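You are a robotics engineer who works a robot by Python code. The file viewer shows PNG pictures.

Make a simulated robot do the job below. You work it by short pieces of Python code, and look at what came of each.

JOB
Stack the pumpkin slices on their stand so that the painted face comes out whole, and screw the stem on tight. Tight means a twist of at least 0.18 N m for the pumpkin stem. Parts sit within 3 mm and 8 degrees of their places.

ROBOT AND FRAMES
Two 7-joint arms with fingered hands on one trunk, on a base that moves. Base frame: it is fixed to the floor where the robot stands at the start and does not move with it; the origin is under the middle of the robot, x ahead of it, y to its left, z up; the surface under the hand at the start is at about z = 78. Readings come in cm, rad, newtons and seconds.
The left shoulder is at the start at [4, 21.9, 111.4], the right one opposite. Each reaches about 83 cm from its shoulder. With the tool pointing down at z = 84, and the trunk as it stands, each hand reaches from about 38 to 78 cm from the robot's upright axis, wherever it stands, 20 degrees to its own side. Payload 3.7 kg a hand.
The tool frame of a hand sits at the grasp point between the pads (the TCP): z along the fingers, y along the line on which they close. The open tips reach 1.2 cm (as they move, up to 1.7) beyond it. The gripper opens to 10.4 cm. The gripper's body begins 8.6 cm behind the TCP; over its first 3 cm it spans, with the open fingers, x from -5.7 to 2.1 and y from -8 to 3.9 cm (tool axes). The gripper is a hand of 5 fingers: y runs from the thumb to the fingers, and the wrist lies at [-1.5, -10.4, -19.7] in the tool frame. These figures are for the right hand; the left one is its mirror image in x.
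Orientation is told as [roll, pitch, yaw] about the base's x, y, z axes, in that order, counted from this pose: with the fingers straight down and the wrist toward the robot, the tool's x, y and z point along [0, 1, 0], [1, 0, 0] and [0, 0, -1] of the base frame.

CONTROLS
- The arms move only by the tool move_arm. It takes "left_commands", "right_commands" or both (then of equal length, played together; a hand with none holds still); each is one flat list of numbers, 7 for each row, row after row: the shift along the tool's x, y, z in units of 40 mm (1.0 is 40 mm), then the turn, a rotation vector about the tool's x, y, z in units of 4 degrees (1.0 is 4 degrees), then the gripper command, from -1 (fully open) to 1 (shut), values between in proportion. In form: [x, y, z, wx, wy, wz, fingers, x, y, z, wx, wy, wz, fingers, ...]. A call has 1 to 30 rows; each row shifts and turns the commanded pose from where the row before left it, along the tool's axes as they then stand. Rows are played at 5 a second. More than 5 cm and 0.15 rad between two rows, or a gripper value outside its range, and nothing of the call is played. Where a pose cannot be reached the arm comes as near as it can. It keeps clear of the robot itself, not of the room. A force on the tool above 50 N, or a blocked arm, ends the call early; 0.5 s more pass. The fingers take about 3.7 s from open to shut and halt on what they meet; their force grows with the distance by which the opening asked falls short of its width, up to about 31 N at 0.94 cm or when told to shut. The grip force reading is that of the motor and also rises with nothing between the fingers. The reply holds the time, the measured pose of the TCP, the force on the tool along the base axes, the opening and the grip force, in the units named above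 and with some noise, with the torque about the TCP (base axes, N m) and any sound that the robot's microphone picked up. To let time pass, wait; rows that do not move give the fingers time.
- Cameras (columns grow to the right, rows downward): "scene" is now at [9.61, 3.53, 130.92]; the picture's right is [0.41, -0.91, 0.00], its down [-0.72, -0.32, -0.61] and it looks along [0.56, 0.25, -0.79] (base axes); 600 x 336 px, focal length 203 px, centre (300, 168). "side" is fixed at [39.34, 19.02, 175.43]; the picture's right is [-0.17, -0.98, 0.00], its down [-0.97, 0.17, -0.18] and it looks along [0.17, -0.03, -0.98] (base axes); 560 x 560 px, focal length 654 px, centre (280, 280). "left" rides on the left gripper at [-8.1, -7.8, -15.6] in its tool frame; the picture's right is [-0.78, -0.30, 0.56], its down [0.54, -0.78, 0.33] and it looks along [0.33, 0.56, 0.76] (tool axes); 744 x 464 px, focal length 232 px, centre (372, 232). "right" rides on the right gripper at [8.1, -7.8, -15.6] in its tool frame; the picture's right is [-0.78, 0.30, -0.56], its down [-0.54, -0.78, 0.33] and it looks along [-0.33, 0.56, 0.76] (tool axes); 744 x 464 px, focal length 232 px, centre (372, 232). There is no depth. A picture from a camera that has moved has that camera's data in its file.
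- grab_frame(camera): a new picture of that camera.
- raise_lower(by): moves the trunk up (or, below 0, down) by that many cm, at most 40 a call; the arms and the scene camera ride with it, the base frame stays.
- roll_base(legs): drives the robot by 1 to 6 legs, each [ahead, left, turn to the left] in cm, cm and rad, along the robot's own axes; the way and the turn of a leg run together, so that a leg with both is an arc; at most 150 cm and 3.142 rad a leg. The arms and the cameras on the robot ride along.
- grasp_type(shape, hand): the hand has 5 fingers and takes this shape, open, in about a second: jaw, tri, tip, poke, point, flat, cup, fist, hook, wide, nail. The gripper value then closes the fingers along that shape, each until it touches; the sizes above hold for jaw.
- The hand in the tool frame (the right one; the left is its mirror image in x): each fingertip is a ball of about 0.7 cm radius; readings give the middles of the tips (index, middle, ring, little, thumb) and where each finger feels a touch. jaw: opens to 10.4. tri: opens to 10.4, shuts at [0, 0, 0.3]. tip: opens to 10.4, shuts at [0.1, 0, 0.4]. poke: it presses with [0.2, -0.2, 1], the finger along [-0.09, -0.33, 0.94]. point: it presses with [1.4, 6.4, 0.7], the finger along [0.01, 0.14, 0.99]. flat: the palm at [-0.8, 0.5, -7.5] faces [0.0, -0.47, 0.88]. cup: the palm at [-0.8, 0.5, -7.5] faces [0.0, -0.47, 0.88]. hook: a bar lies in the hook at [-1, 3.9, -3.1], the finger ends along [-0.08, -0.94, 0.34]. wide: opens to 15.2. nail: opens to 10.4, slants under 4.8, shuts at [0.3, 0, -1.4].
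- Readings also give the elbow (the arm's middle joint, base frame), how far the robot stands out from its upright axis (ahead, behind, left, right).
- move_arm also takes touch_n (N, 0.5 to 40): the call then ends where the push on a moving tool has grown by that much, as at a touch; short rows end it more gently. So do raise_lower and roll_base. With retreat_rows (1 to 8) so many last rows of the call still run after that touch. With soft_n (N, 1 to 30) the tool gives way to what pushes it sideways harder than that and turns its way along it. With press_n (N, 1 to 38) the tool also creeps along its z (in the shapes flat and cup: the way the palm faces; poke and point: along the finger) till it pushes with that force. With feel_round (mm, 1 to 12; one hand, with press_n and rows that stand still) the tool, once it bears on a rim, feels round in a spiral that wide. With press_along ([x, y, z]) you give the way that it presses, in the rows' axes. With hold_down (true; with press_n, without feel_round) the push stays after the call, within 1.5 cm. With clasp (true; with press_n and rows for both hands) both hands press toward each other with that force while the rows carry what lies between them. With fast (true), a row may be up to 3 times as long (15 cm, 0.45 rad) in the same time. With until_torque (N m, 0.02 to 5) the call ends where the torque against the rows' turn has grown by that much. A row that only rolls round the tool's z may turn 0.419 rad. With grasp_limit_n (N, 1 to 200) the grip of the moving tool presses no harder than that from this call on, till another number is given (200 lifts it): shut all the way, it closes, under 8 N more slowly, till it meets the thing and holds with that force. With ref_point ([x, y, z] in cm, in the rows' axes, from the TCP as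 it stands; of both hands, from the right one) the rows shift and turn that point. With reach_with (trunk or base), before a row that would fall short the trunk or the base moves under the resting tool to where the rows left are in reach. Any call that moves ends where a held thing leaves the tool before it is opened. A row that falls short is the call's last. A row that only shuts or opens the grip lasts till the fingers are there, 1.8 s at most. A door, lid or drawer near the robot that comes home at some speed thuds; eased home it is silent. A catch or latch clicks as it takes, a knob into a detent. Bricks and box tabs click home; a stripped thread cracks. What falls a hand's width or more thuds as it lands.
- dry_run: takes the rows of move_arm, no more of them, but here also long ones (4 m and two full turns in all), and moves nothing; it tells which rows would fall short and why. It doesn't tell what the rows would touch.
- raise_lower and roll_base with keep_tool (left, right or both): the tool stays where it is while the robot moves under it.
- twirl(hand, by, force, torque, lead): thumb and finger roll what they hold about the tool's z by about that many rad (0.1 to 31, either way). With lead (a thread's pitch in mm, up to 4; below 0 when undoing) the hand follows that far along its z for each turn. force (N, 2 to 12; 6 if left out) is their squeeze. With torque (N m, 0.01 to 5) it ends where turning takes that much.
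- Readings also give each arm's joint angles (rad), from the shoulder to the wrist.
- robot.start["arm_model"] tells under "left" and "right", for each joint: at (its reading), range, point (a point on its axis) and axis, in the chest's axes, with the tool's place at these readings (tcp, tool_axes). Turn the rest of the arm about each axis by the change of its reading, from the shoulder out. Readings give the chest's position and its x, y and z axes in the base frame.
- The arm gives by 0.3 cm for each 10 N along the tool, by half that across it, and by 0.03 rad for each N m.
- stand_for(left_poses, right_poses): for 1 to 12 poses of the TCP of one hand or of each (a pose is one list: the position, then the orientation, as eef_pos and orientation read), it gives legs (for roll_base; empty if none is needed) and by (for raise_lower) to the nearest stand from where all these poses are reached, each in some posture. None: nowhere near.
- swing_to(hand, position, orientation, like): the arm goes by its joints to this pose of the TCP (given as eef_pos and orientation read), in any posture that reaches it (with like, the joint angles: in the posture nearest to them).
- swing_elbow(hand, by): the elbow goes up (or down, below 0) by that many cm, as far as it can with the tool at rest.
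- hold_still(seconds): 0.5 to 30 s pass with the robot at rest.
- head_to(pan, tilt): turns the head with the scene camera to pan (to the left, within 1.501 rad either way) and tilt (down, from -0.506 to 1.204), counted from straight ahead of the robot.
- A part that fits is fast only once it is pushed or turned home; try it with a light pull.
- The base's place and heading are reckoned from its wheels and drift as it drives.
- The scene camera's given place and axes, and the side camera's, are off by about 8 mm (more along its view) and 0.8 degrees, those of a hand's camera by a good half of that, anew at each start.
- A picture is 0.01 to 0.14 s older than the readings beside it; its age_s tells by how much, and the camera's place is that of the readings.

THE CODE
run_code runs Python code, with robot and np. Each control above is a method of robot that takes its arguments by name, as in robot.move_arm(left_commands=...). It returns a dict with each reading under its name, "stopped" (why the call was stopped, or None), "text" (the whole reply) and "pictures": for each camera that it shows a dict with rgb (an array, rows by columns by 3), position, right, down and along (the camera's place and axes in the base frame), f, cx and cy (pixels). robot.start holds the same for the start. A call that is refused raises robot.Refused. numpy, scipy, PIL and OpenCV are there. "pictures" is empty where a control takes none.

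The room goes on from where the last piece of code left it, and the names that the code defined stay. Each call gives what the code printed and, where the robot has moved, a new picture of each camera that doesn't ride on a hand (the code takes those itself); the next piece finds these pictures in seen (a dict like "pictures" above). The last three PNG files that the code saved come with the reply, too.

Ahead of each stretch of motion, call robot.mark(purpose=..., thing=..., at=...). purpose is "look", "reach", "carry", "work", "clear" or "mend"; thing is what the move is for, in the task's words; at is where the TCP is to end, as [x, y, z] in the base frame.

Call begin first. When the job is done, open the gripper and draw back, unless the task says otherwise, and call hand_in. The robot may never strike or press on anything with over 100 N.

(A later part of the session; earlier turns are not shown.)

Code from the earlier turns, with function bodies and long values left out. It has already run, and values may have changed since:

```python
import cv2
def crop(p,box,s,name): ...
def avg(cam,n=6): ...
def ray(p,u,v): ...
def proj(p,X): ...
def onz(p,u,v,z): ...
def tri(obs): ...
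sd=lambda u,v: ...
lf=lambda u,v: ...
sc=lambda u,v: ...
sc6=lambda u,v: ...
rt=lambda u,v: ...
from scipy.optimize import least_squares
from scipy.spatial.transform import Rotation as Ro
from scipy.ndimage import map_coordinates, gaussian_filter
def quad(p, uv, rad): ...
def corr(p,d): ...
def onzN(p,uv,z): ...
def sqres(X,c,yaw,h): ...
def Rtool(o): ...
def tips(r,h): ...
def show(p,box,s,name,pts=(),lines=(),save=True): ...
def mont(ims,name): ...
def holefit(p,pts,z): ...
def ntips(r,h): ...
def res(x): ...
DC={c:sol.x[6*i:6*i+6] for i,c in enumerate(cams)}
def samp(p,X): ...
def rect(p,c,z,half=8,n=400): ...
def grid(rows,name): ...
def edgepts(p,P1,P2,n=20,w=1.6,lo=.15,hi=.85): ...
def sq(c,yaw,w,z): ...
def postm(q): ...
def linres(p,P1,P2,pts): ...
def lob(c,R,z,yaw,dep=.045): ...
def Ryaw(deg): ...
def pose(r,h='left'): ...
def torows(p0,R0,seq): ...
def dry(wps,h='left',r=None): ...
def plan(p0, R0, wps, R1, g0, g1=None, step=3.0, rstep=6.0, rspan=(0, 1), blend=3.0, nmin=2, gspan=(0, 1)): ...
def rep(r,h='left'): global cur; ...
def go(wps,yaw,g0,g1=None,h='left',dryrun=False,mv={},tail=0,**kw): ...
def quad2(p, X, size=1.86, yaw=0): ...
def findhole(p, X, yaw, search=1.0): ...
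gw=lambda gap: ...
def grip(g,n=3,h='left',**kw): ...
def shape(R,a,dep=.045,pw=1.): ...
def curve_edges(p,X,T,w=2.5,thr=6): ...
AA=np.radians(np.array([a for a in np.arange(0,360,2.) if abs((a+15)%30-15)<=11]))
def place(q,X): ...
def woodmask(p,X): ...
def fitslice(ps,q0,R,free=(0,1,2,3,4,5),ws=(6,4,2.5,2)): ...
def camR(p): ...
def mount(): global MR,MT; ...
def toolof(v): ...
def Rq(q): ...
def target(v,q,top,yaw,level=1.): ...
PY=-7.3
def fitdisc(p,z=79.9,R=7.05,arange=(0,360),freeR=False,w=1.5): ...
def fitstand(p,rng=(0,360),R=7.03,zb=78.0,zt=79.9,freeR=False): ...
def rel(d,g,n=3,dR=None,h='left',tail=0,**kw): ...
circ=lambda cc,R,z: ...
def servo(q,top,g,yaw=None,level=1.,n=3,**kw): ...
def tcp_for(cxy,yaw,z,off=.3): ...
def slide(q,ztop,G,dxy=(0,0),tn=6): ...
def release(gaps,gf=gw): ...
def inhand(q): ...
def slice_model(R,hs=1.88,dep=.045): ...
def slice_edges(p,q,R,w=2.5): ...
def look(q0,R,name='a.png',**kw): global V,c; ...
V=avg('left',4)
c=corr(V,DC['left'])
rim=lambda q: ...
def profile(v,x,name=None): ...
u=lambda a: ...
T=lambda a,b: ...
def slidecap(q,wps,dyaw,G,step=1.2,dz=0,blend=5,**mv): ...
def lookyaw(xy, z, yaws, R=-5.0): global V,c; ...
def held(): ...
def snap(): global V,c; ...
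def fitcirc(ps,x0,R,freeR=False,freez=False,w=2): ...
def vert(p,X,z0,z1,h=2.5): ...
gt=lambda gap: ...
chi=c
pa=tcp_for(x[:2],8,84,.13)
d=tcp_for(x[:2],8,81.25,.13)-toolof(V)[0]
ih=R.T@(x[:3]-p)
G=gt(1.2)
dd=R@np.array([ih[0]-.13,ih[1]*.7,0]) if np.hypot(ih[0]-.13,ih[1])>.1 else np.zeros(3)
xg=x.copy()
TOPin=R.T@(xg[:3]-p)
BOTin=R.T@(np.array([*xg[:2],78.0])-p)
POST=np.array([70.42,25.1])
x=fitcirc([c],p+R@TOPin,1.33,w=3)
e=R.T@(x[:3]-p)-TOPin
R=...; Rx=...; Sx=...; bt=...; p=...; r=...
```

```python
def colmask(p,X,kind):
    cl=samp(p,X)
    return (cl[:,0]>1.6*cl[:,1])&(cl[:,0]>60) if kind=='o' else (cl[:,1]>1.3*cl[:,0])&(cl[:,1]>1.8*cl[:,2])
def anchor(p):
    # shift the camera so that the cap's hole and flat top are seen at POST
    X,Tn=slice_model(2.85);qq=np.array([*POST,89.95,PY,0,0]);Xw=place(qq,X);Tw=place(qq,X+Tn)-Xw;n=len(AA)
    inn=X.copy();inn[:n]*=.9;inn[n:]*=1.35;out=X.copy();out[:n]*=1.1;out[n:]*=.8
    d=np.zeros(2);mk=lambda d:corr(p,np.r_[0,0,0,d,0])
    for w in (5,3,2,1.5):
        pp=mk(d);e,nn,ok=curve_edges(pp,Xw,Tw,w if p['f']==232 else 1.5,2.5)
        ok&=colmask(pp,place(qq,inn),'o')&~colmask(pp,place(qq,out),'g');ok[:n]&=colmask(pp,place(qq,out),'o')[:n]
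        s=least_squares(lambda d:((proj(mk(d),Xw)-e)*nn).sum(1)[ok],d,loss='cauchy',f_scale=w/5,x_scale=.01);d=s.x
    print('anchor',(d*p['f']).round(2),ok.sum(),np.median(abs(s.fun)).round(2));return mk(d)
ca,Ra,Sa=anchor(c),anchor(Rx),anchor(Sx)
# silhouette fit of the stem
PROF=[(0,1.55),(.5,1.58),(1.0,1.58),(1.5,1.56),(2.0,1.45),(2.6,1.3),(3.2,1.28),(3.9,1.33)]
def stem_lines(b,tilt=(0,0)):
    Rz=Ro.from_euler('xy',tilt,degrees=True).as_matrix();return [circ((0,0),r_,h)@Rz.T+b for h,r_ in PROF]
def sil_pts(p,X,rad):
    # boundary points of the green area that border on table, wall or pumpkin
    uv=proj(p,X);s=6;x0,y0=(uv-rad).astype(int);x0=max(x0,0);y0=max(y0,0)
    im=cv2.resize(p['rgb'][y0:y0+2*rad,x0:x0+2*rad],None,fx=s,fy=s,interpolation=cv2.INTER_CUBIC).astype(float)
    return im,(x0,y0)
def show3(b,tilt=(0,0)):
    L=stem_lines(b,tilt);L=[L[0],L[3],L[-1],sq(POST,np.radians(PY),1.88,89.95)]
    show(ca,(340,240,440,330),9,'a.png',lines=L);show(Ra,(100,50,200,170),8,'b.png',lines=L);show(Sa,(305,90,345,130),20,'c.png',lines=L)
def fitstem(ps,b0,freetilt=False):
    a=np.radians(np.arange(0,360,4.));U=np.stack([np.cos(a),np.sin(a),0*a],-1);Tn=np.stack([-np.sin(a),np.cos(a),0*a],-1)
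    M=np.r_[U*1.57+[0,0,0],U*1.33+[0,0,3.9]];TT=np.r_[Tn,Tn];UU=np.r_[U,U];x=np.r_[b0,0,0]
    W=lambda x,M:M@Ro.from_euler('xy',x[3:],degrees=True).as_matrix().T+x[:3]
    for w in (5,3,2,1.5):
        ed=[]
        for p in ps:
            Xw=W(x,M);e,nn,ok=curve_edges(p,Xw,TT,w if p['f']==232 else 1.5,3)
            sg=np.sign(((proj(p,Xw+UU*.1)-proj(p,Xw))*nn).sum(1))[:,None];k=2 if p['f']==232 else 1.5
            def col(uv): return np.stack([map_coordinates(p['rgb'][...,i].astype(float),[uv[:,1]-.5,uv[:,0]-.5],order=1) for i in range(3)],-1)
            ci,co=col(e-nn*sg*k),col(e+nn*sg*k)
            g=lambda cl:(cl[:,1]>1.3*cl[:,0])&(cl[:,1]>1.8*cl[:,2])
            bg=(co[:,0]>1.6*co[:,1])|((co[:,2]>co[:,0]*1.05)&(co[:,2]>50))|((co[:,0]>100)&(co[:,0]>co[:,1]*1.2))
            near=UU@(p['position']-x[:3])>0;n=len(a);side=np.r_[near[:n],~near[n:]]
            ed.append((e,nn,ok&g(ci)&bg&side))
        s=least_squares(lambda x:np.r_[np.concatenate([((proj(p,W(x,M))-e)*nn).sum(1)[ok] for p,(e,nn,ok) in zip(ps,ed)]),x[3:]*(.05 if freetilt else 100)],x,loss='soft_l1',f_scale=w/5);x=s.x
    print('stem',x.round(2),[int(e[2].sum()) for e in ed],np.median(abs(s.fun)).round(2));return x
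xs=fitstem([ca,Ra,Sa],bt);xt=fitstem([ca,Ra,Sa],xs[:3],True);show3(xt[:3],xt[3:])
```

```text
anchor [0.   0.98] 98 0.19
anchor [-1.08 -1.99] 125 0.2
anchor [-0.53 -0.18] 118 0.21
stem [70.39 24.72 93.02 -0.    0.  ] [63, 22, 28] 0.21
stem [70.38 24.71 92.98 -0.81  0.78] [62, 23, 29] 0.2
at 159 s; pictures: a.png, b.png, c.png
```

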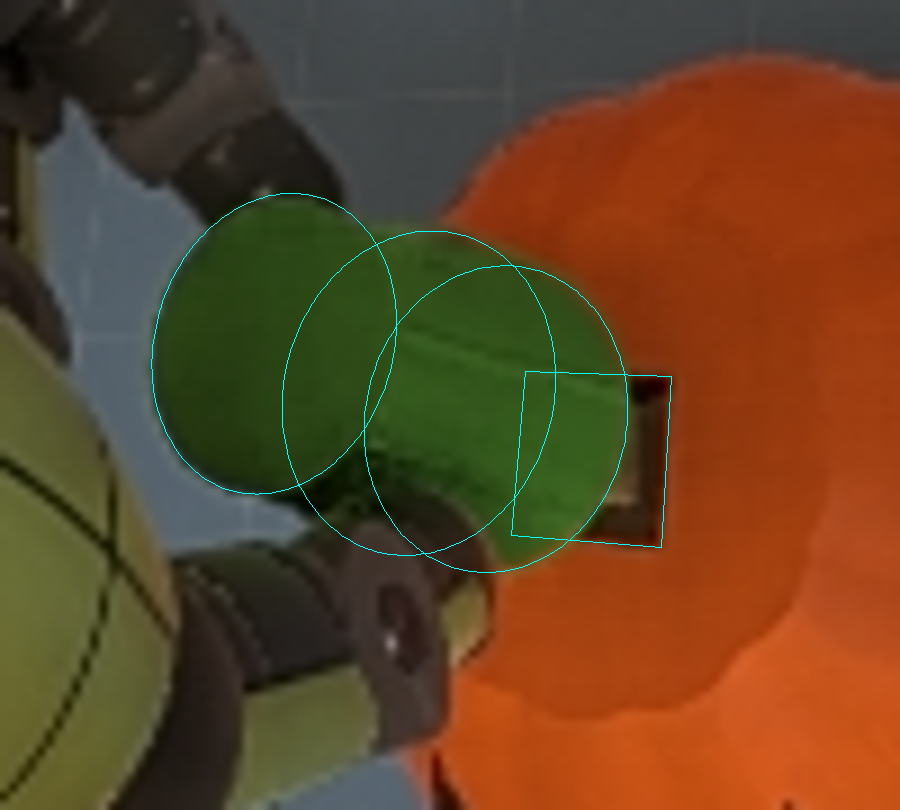

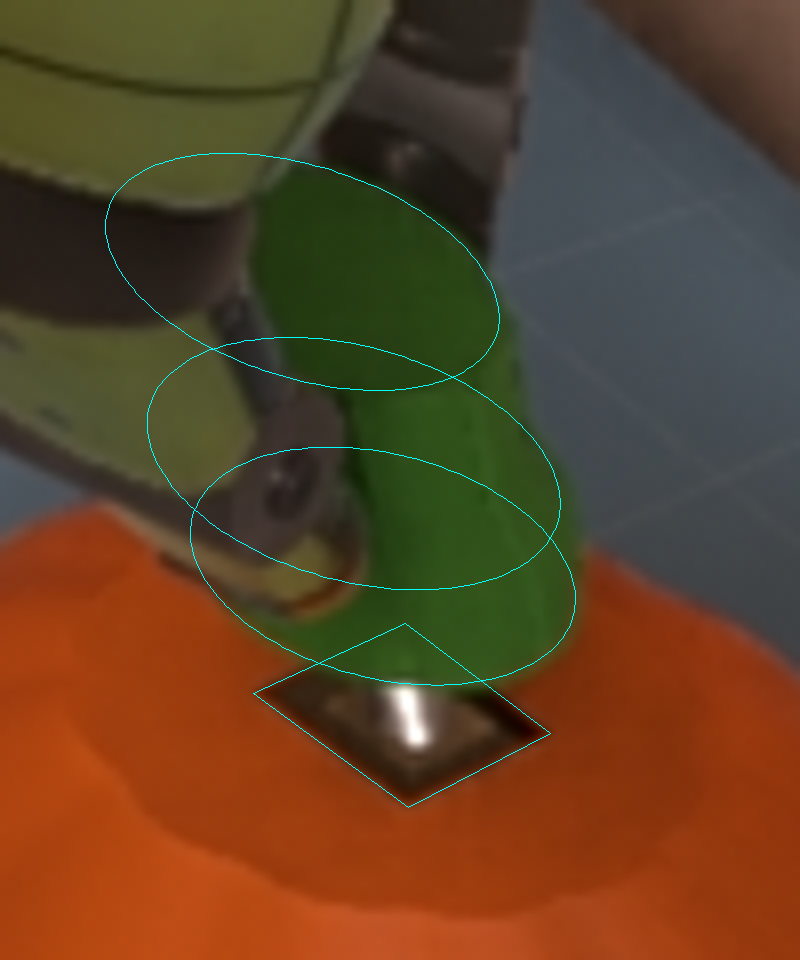

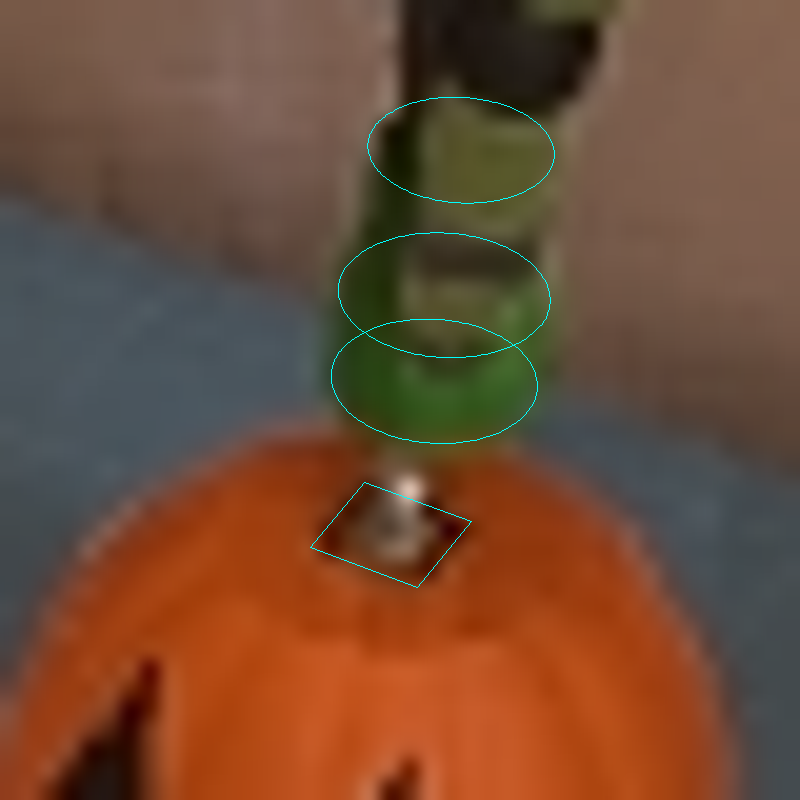

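```python
def meas(b0):
    global ca,Ra,Sa,Rx,Sx
    snap();Rx=corr(avg('right',4),DC['right']);Sx=corr(avg('scene',4),DC['scene'])
    ca,Ra,Sa=anchor(c),anchor(Rx),anchor(Sx)
    xs=fitstem([ca,Ra,Sa],b0);xt=fitstem([ca,Ra,Sa],xs[:3],True);show3(xt[:3],xt[3:]);print('tool',toolof(V)[0].round(2));return xt
p_prev=toolof(V)[0];print(p_prev)
r=rel([[0,.2,-.3],[0,.33,-.8],[0,.33,-1.25]],G,touch_n=2)
xt=meas([70.4,25.05,91.75])
```

```text
[70.41719234 24.82367212 96.07497543]
t: 159.5
left_eef_pos: [70.52, 25.15, 94.72]
left_orientation: [0.005, -0.001, 0.384]
left_contact_force: [-0.4, 0.2, -0.4]
left_torque: [0.0, 0.0, 0.04]
left_finger_gap: 2.4
left_grasp_force: 7.2
left_shape: tip
left_fingertips: [[0.01, 1.74, 0.41], [0.91, -0.19, -5.86], [2.46, -0.48, -6.52], [3.67, -0.69, -7.17], [0.01, -2.1, 0.3]]
left_touch: [[-0.1, 1.3, 0.43], -, -, -, [0.11, -1.62, 0.32]]
left_joint angles: [1.244, 0.463, -0.963, 1.56, 0.6, -1.773, 1.112]
left_elbow: [42.39, 43.23, 103.04]
left joints allow a turn about the tool's z of: [2.269, -1.571]
robot x, y, heading: [10.89, 8.48, -0.003]
chest position: [10.77, 8.41, 111.34]
--
anchor [-0.29  1.19] 98 0.18
anchor [-1.12 -2.  ] 118 0.21
anchor [-0.53 -0.21] 101 0.19
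stem [70.37 25.09 91.77 -0.    0.  ] [68, 22, 33] 0.2
stem [70.34 25.09 91.74 -0.59  1.03] [68, 23, 32] 0.11
tool [70.43 25.22 94.82]
at 160 s; pictures: scene, side, a.png, b.png, c.png
```

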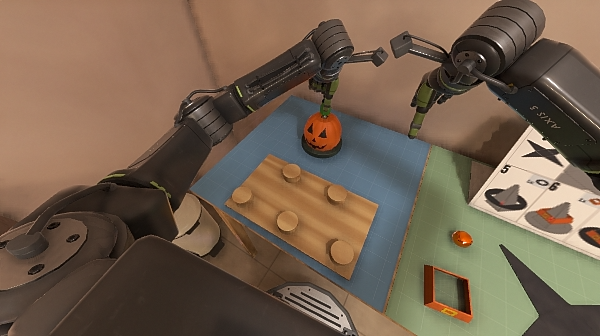

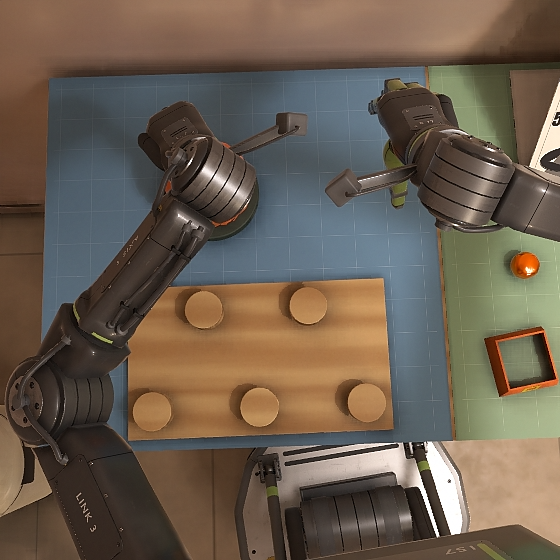

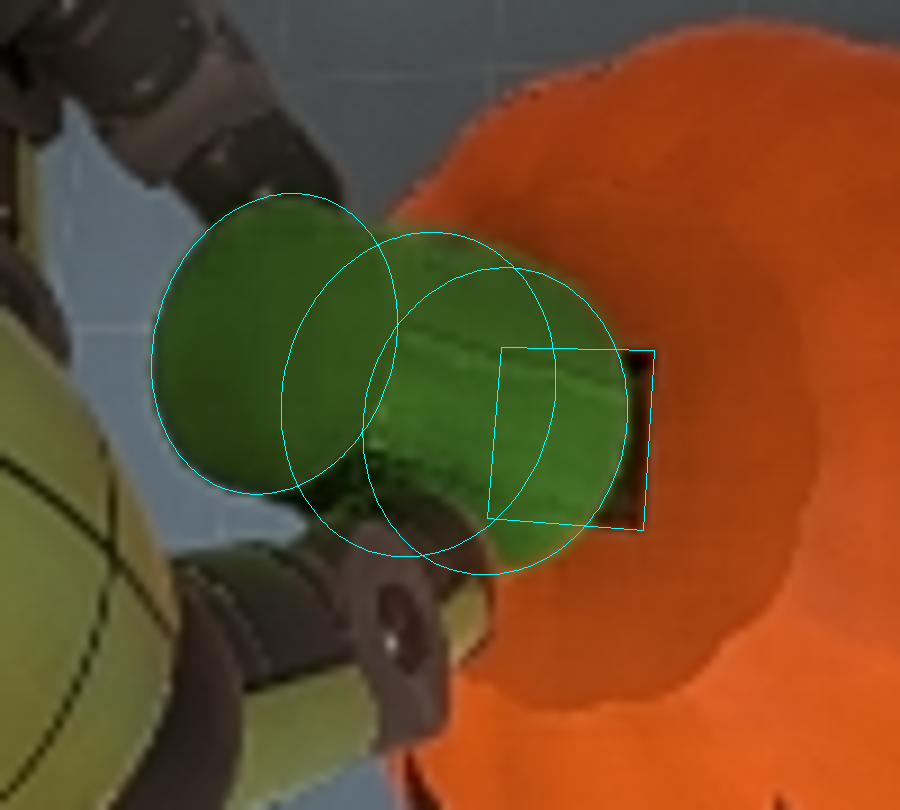

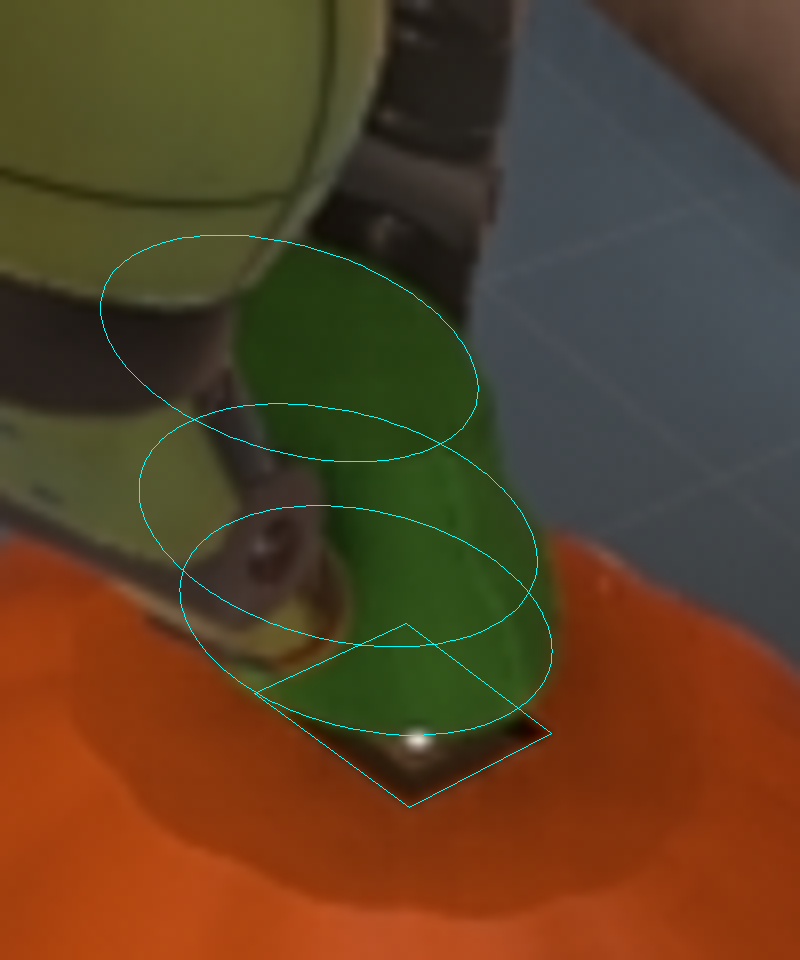

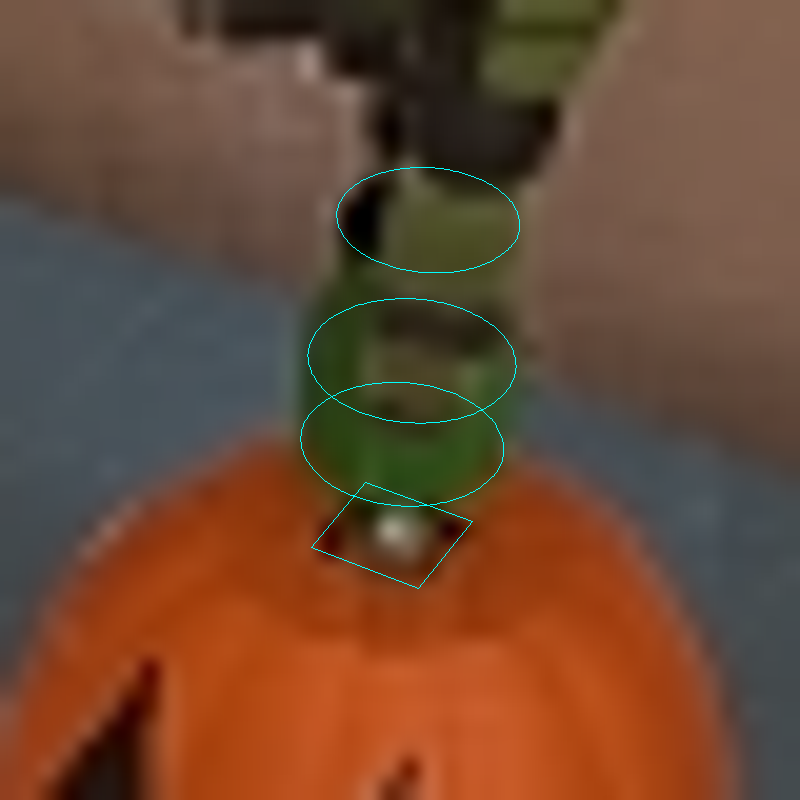

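```python
dz=np.arange(1,11)*.15
r=rel(np.stack([0*dz+.03,0*dz+.02,-dz],1),G,touch_n=2)
xt=meas([70.4,25.1,91.75-(94.72-r['left_eef_pos'][2])])
```

```text
t: 162.4
left_eef_pos: [70.69, 25.26, 93.6]
left_orientation: [0.005, 0.001, 0.384]
left_contact_force: [-1.0, -0.6, 1.3]
left_torque: [-0.01, 0.0, -0.03]
left_finger_gap: 2.42
left_grasp_force: 7.0
left_shape: tip
left_fingertips: [[0.01, 1.74, 0.41], [0.91, -0.19, -5.86], [2.46, -0.48, -6.52], [3.67, -0.69, -7.17], [0.01, -2.1, 0.3]]
left_touch: [[-0.06, 1.28, 0.45], -, -, -, [0.03, -1.61, 0.39]]
left_joint angles: [1.222, 0.463, -0.969, 1.555, 0.586, -1.752, 1.117]
left_elbow: [42.11, 42.96, 102.42]
left joints allow a turn about the tool's z of: [2.269, -1.571]
robot x, y, heading: [10.89, 8.48, -0.001]
chest position: [10.73, 8.42, 111.34]
stopped in row 10 (left hand): the force on the tool changed by as much as was asked; the commanded pose now lies on the row's line, as far along as the tool got
--
anchor [-1.55  0.62] 80 0.16
anchor [-1.05 -2.12] 77 0.19
anchor [-0.53 -0.25] 91 0.11
stem [70.4  25.   90.65 -0.    0.  ] [70, 28, 27] 0.3
stem [70.4  25.01 90.46 -4.14  2.52] [69, 26, 26] 0.18
tool [70.62 25.09 93.7 ]
at 162 s; pictures: scene, side, a.png, b.png, c.png
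```

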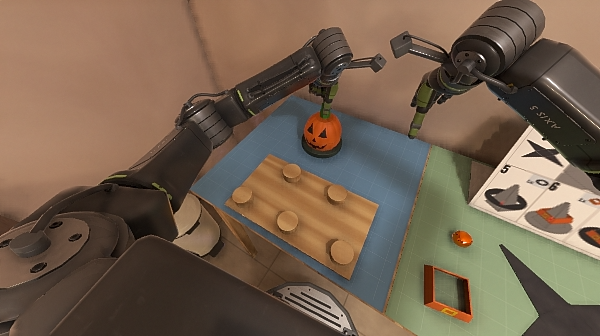

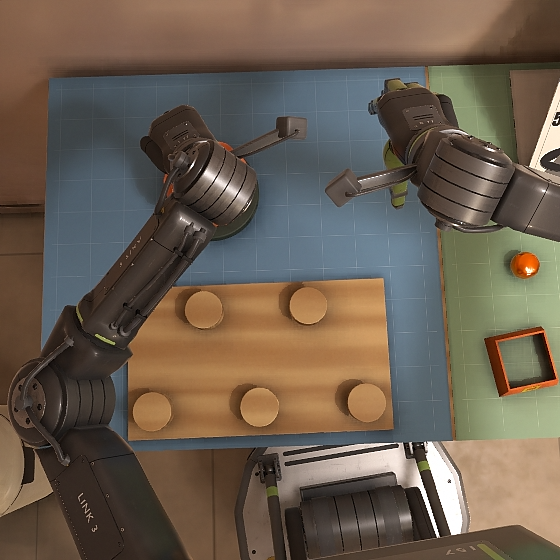

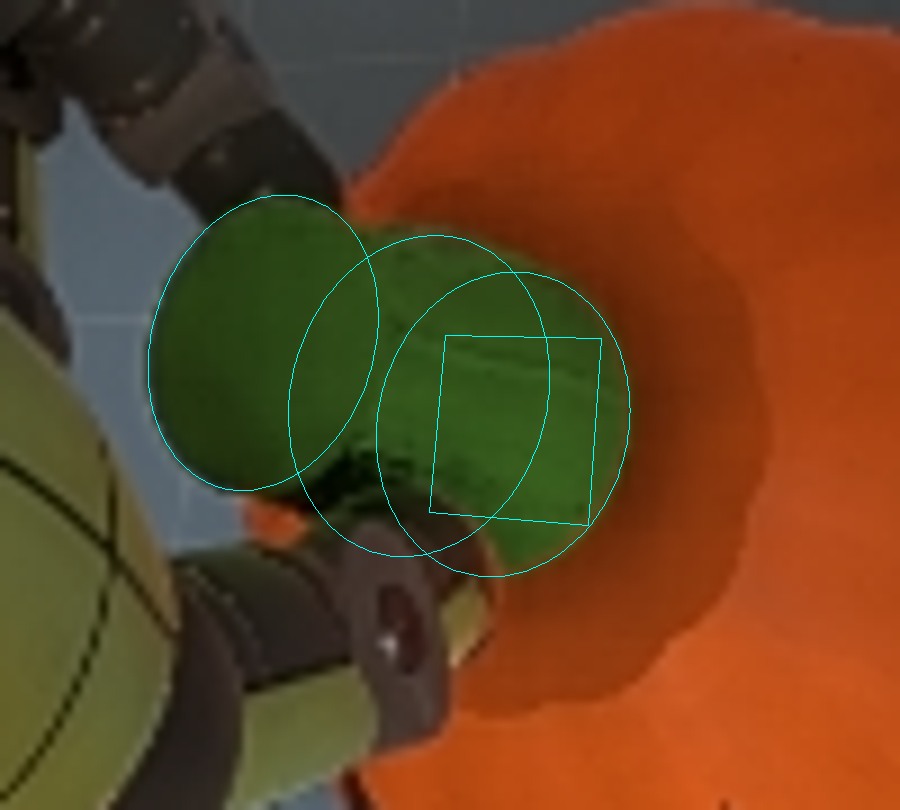

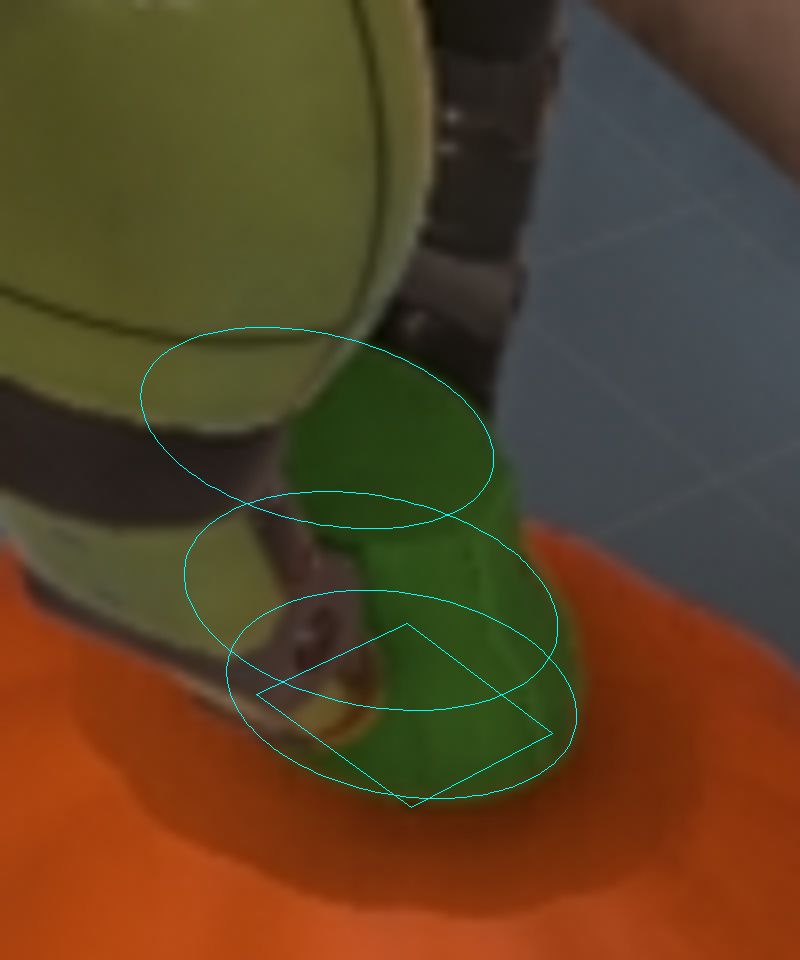

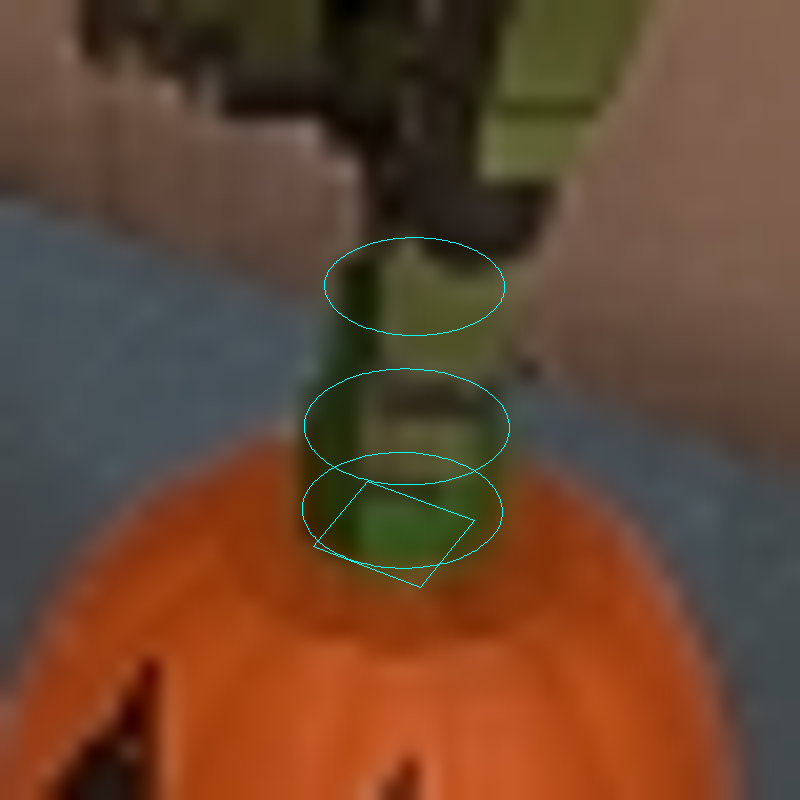

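```python
robot.mark(purpose='work',thing='pumpkin stem',at=[70.5,25.2,93.0])
r=rel([[-.1,-.02,-.03],[-.1,-.02,-.06]],G)
snap();V_a=V;R_a=corr(avg('right',4),DC['right']);print(toolof(V)[0])
r=robot.twirl(hand='left',by=3.14,force=6,torque=0.1,lead=2.0);rep(r)
xt=meas([70.42,25.1,90.55])
```

```text
t: 162.9
left_eef_pos: [70.44, 25.27, 93.47]
left_orientation: [0.004, -0.001, 0.384]
left_contact_force: [1.8, -0.4, 1.6]
left_torque: [-0.01, -0.03, 0.01]
left_finger_gap: 2.43
left_grasp_force: 6.8
left_shape: tip
left_fingertips: [[0.01, 1.74, 0.41], [0.91, -0.19, -5.86], [2.46, -0.48, -6.52], [3.67, -0.69, -7.17], [0.01, -2.0, 0.23]]
left_touch: [[-0.02, 1.37, 0.39], -, -, -, [0.18, -1.53, 0.39]]
left_joint angles: [1.218, 0.466, -0.969, 1.566, 0.585, -1.754, 1.119]
left_elbow: [42.19, 43.1, 102.12]
left joints allow a turn about the tool's z of: [2.269, -1.571]
robot x, y, heading: [10.89, 8.48, -0.003]
chest position: [10.79, 8.39, 111.34]
--
[70.40524068 25.08500793 93.63852536]
t: 175.6
left_eef_pos: [70.46, 25.19, 93.29]
left_orientation: [0.005, -0.001, 0.384]
left_contact_force: [0.2, 0.6, 0.1]
left_torque: [0.0, 0.01, 0.04]
left_finger_gap: 3.39
left_grasp_force: 0.1
left_shape: tip
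left_fingertips: [[-0.18, 2.35, 0.37], [0.76, -0.26, -5.12], [2.55, -0.56, -5.89], [3.62, -0.71, -6.58], [0.2, -2.5, 0.29]]
left_joint angles: [1.215, 0.466, -0.969, 1.566, 0.585, -1.752, 1.121]
left_elbow: [41.98, 42.92, 102.26]
robot x, y, heading: [10.89, 8.48, -0.003]
chest position: [10.76, 8.41, 111.34]
fingers rolled: 3.124
strokes: 6
--
anchor [-0.55  1.4 ] 83 0.1
anchor [-0.97 -2.17] 78 0.12
anchor [-0.48 -0.24] 101 0.11
stem [70.41 24.97 90.61 -0.    0.  ] [72, 29, 0] 0.24
stem [70.43 25.02 90.38 -3.04  1.43] [71, 26, 0] 0.11
tool [70.4  25.23 93.39]
at 176 s; pictures: scene, side, a.png, b.png, c.png
```

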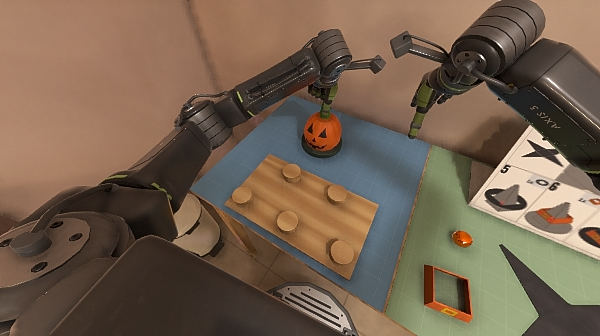

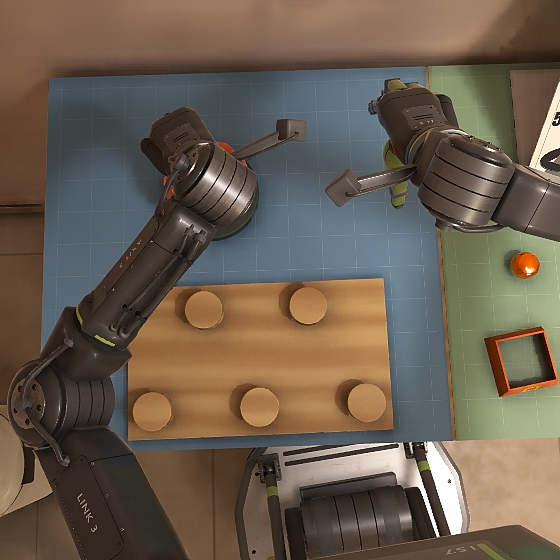

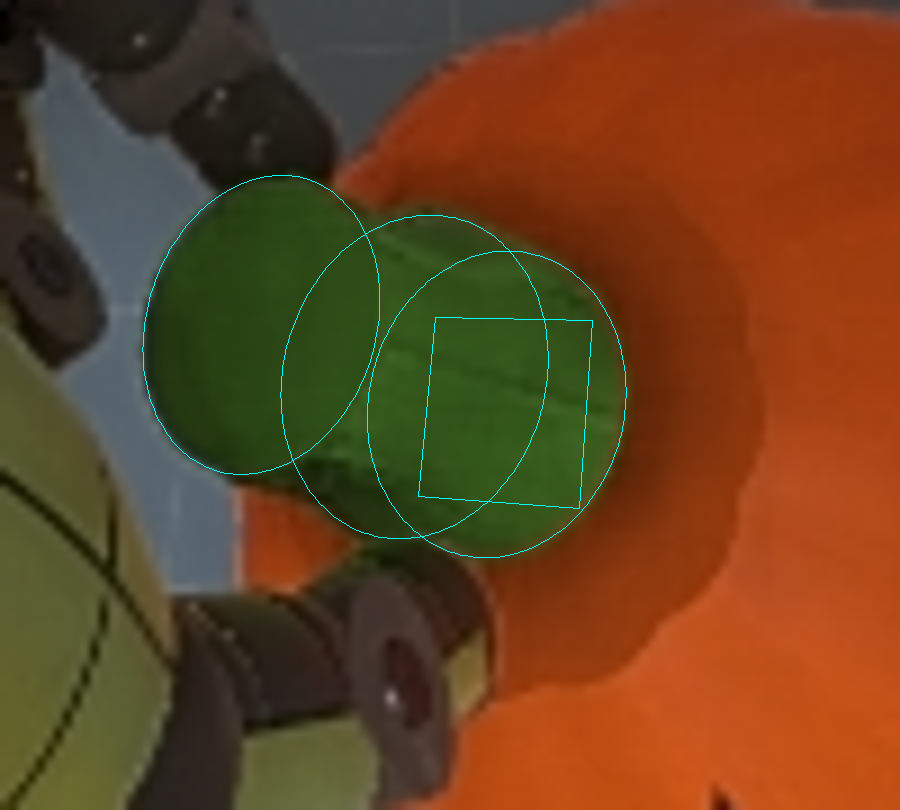

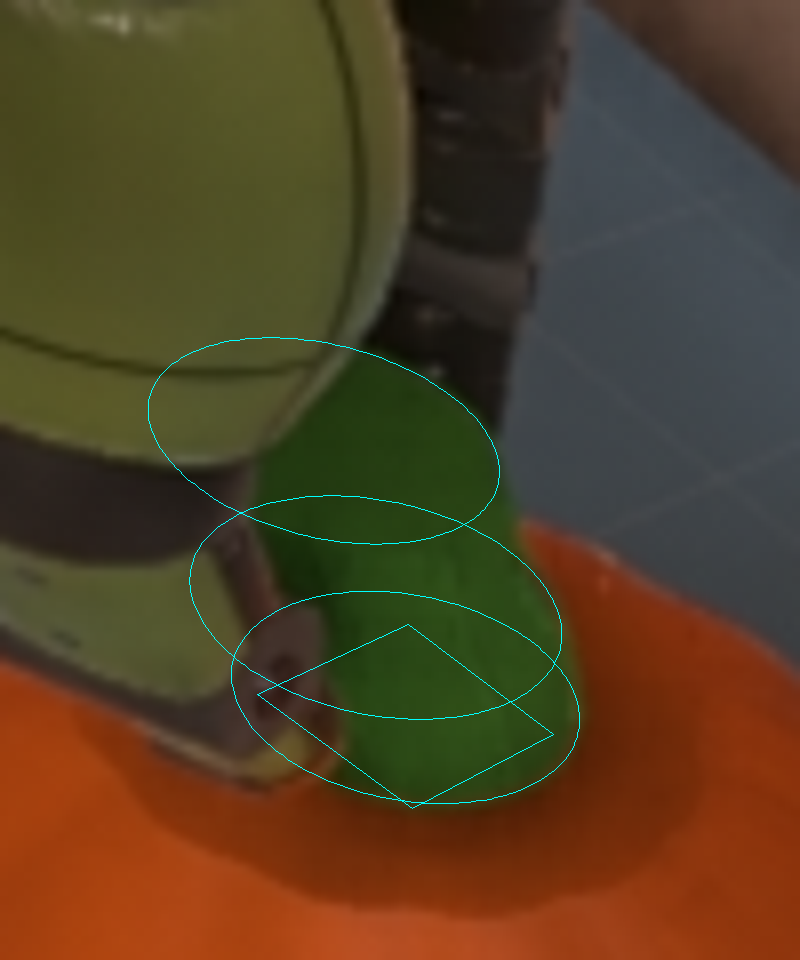

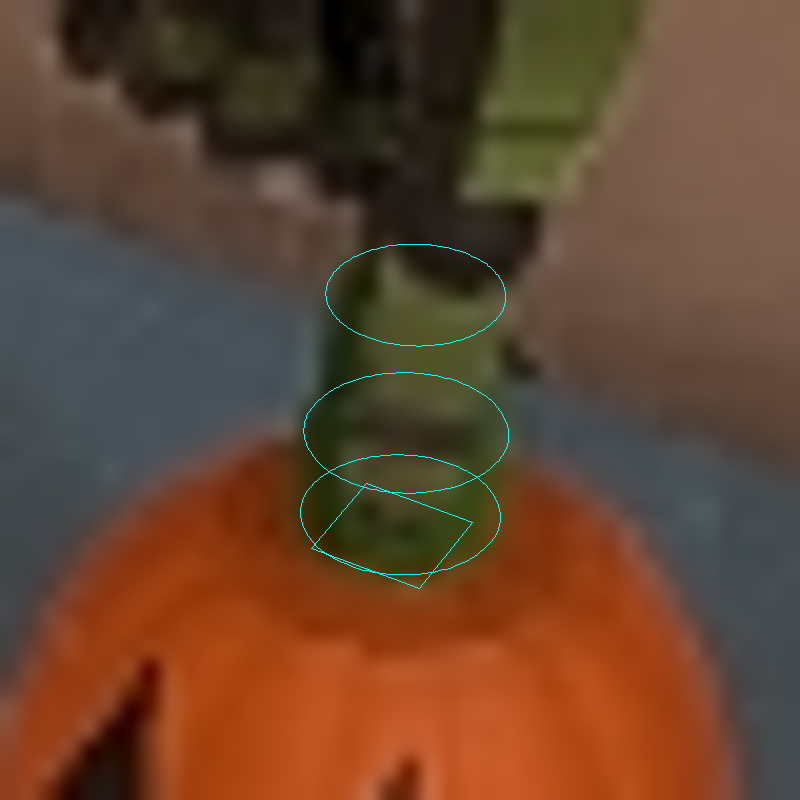

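```python
def stemz():
    out=[]
    a=np.radians(np.arange(0,360,4.));U=np.stack([np.cos(a),np.sin(a),0*a],-1);Tn=np.stack([-np.sin(a),np.cos(a),0*a],-1)
    for p,h,rr,sg in ((ca,3.9,1.33,-1),(ca,0,1.57,1),(Ra,0,1.57,1)):
        dv=p['position'][:2]-POST;dv/=np.linalg.norm(dv);m=sg*(U[:,:2]@dv)>.8;z=90.3
        for w in (4,2.5,1.5):
            X=np.array([*POST,z+h])+U[m]*rr;e,nn,ok=curve_edges(p,X,Tn[m],w,3)
            z=least_squares(lambda x:((proj(p,np.array([*POST,x[0]+h])+U[m]*rr)-e)*nn).sum(1)[ok],[z],loss='soft_l1',f_scale=.3).x[0]
        out.append(round(z,2))
    print('stem bottom z',out)
stemz()
r=robot.twirl(hand='left',by=15,force=8,torque=0.1,lead=1.25);rep(r)
xt=meas([70.42,25.1,90.2]);stemz()
```

```text
stem bottom z [np.float64(90.49), np.float64(90.35), np.float64(90.34)]
t: 225.6
left_eef_pos: [70.59, 25.26, 93.09]
left_orientation: [0.005, -0.001, 0.384]
left_contact_force: [-1.1, 0.7, 0.4]
left_mean force: [0.23, 0.5, 0.24]
left_torque: [0.02, 0.01, 0.0]
left_finger_gap: 3.45
left_grasp_force: 0.0
left_shape: tip
left_fingertips: [[-0.03, 2.33, 0.36], [0.85, -0.27, -5.1], [2.55, -0.56, -5.89], [3.73, -0.61, -6.5], [-0.15, -2.56, 0.27]]
left_joint angles: [1.211, 0.466, -0.97, 1.564, 0.581, -1.747, 1.121]
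left_elbow: [42.23, 43.05, 102.26]
robot x, y, heading: [10.89, 8.48, -0.003]
chest position: [10.76, 8.41, 111.34]
fingers rolled: 14.957
strokes: 24
--
anchor [-0.96  1.95] 82 0.2
anchor [-0.92 -2.2 ] 78 0.19
anchor [-0.46 -0.18] 82 0.15
stem [70.43 25.06 90.11 -0.    0.  ] [66, 32, 0] 0.19
stem [70.44 25.08 90.01 -1.29  0.83] [67, 32, 0] 0.11
tool [70.49 25.25 93.22]
stem bottom z [np.float64(90.1), np.float64(90.02), np.float64(90.04)]
at 226 s; pictures: scene, side, a.png, b.png, c.png
```

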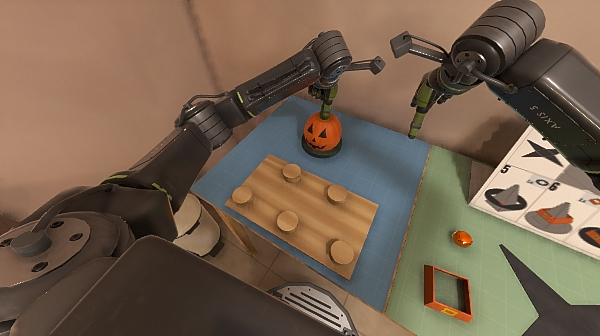

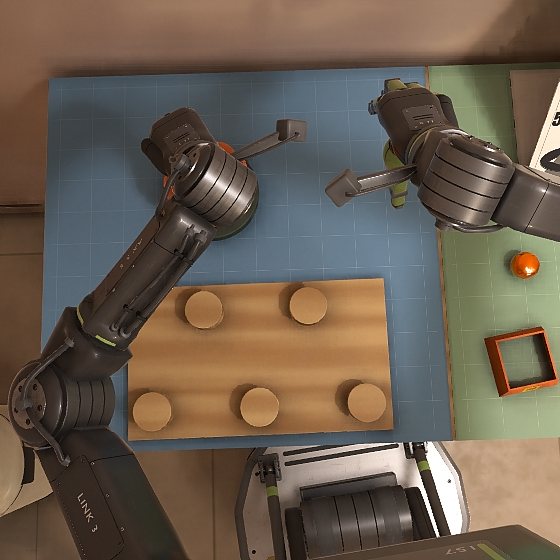

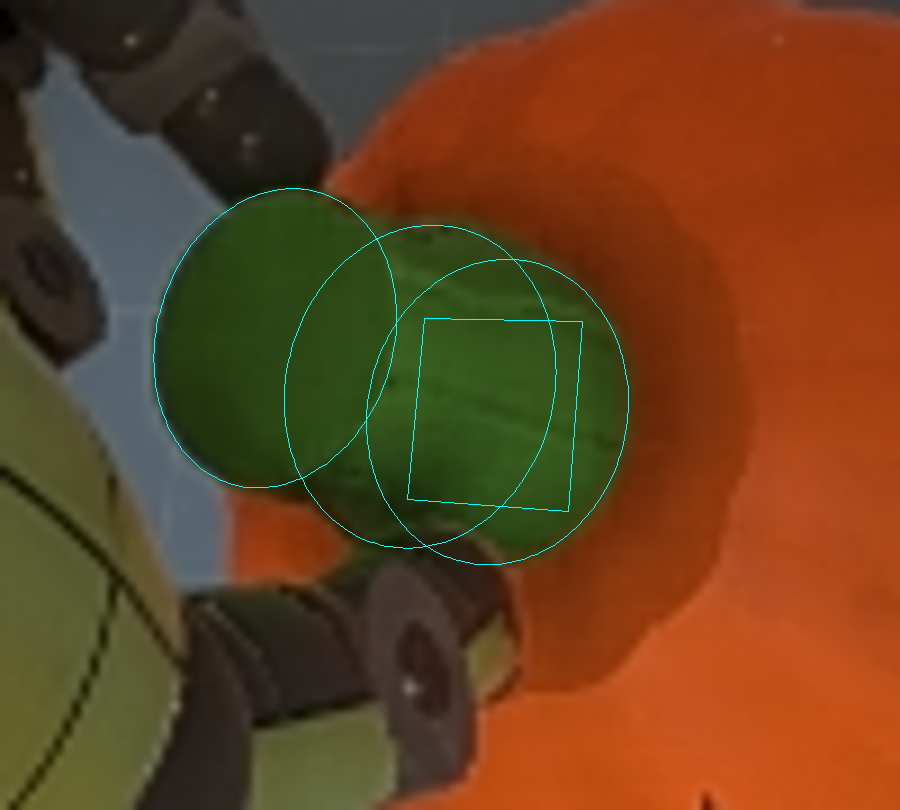

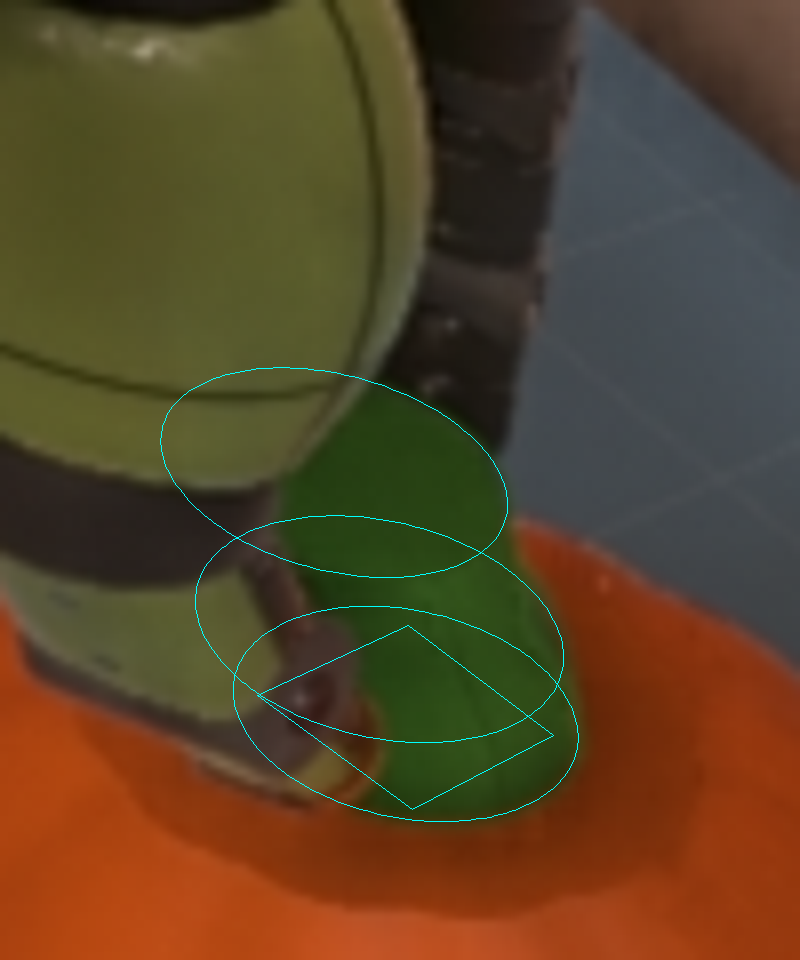

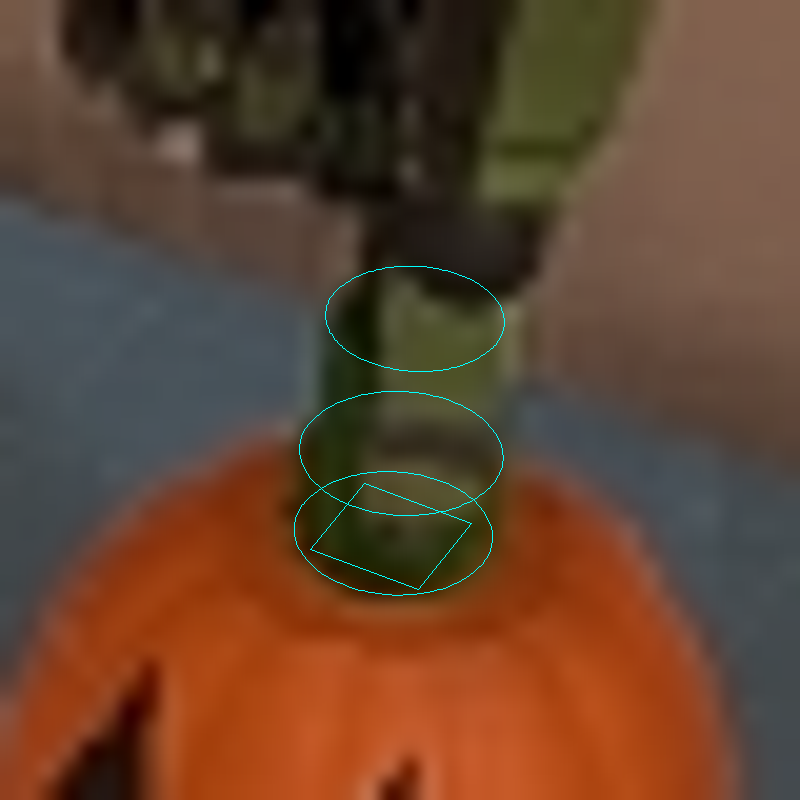

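```python
r=robot.twirl(hand='left',by=8,force=10,torque=0.1,lead=1.25);rep(r)
xt=meas([70.42,25.1,90.0]);stemz()
show(Ra,(40,40,260,260),4,'c.png')
```

```text
t: 233.2
left_eef_pos: [70.45, 25.23, 93.13]
left_orientation: [0.005, -0.001, 0.384]
left_contact_force: [-0.4, -0.5, 0.7]
left_mean force: [-0.04, 0.18, -0.02]
left_torque: [0.02, 0.0, 0.02]
left_finger_gap: 2.91
left_grasp_force: 0.0
left_shape: tip
left_fingertips: [[-0.61, 2.21, 0.42], [0.78, -0.33, -4.92], [2.5, -0.55, -5.64], [3.64, -0.72, -6.27], [0.77, -2.29, 0.29]]
left_joint angles: [1.21, 0.468, -0.97, 1.567, 0.581, -1.749, 1.122]
left_elbow: [41.87, 43.39, 102.03]
robot x, y, heading: [10.89, 8.48, -0.001]
chest position: [10.76, 8.41, 111.34]
fingers rolled: 1.187
strokes: 2
stopped: the twist at the wrist rose to the torque asked for
--
anchor [-2.05  1.01] 85 0.12
anchor [-0.98 -2.28] 75 0.17
anchor [-0.52 -0.17] 82 0.14
stem [70.44 25.07 90.07 -0.    0.  ] [76, 32, 6] 0.19
stem [70.43 25.07 90.04 -0.47  0.95] [76, 35, 9] 0.12
tool [70.51 25.19 93.2 ]
stem bottom z [np.float64(90.06), np.float64(90.01), np.float64(90.03)]
at 233 s; pictures: scene, side, a.png, b.png, c.png
```

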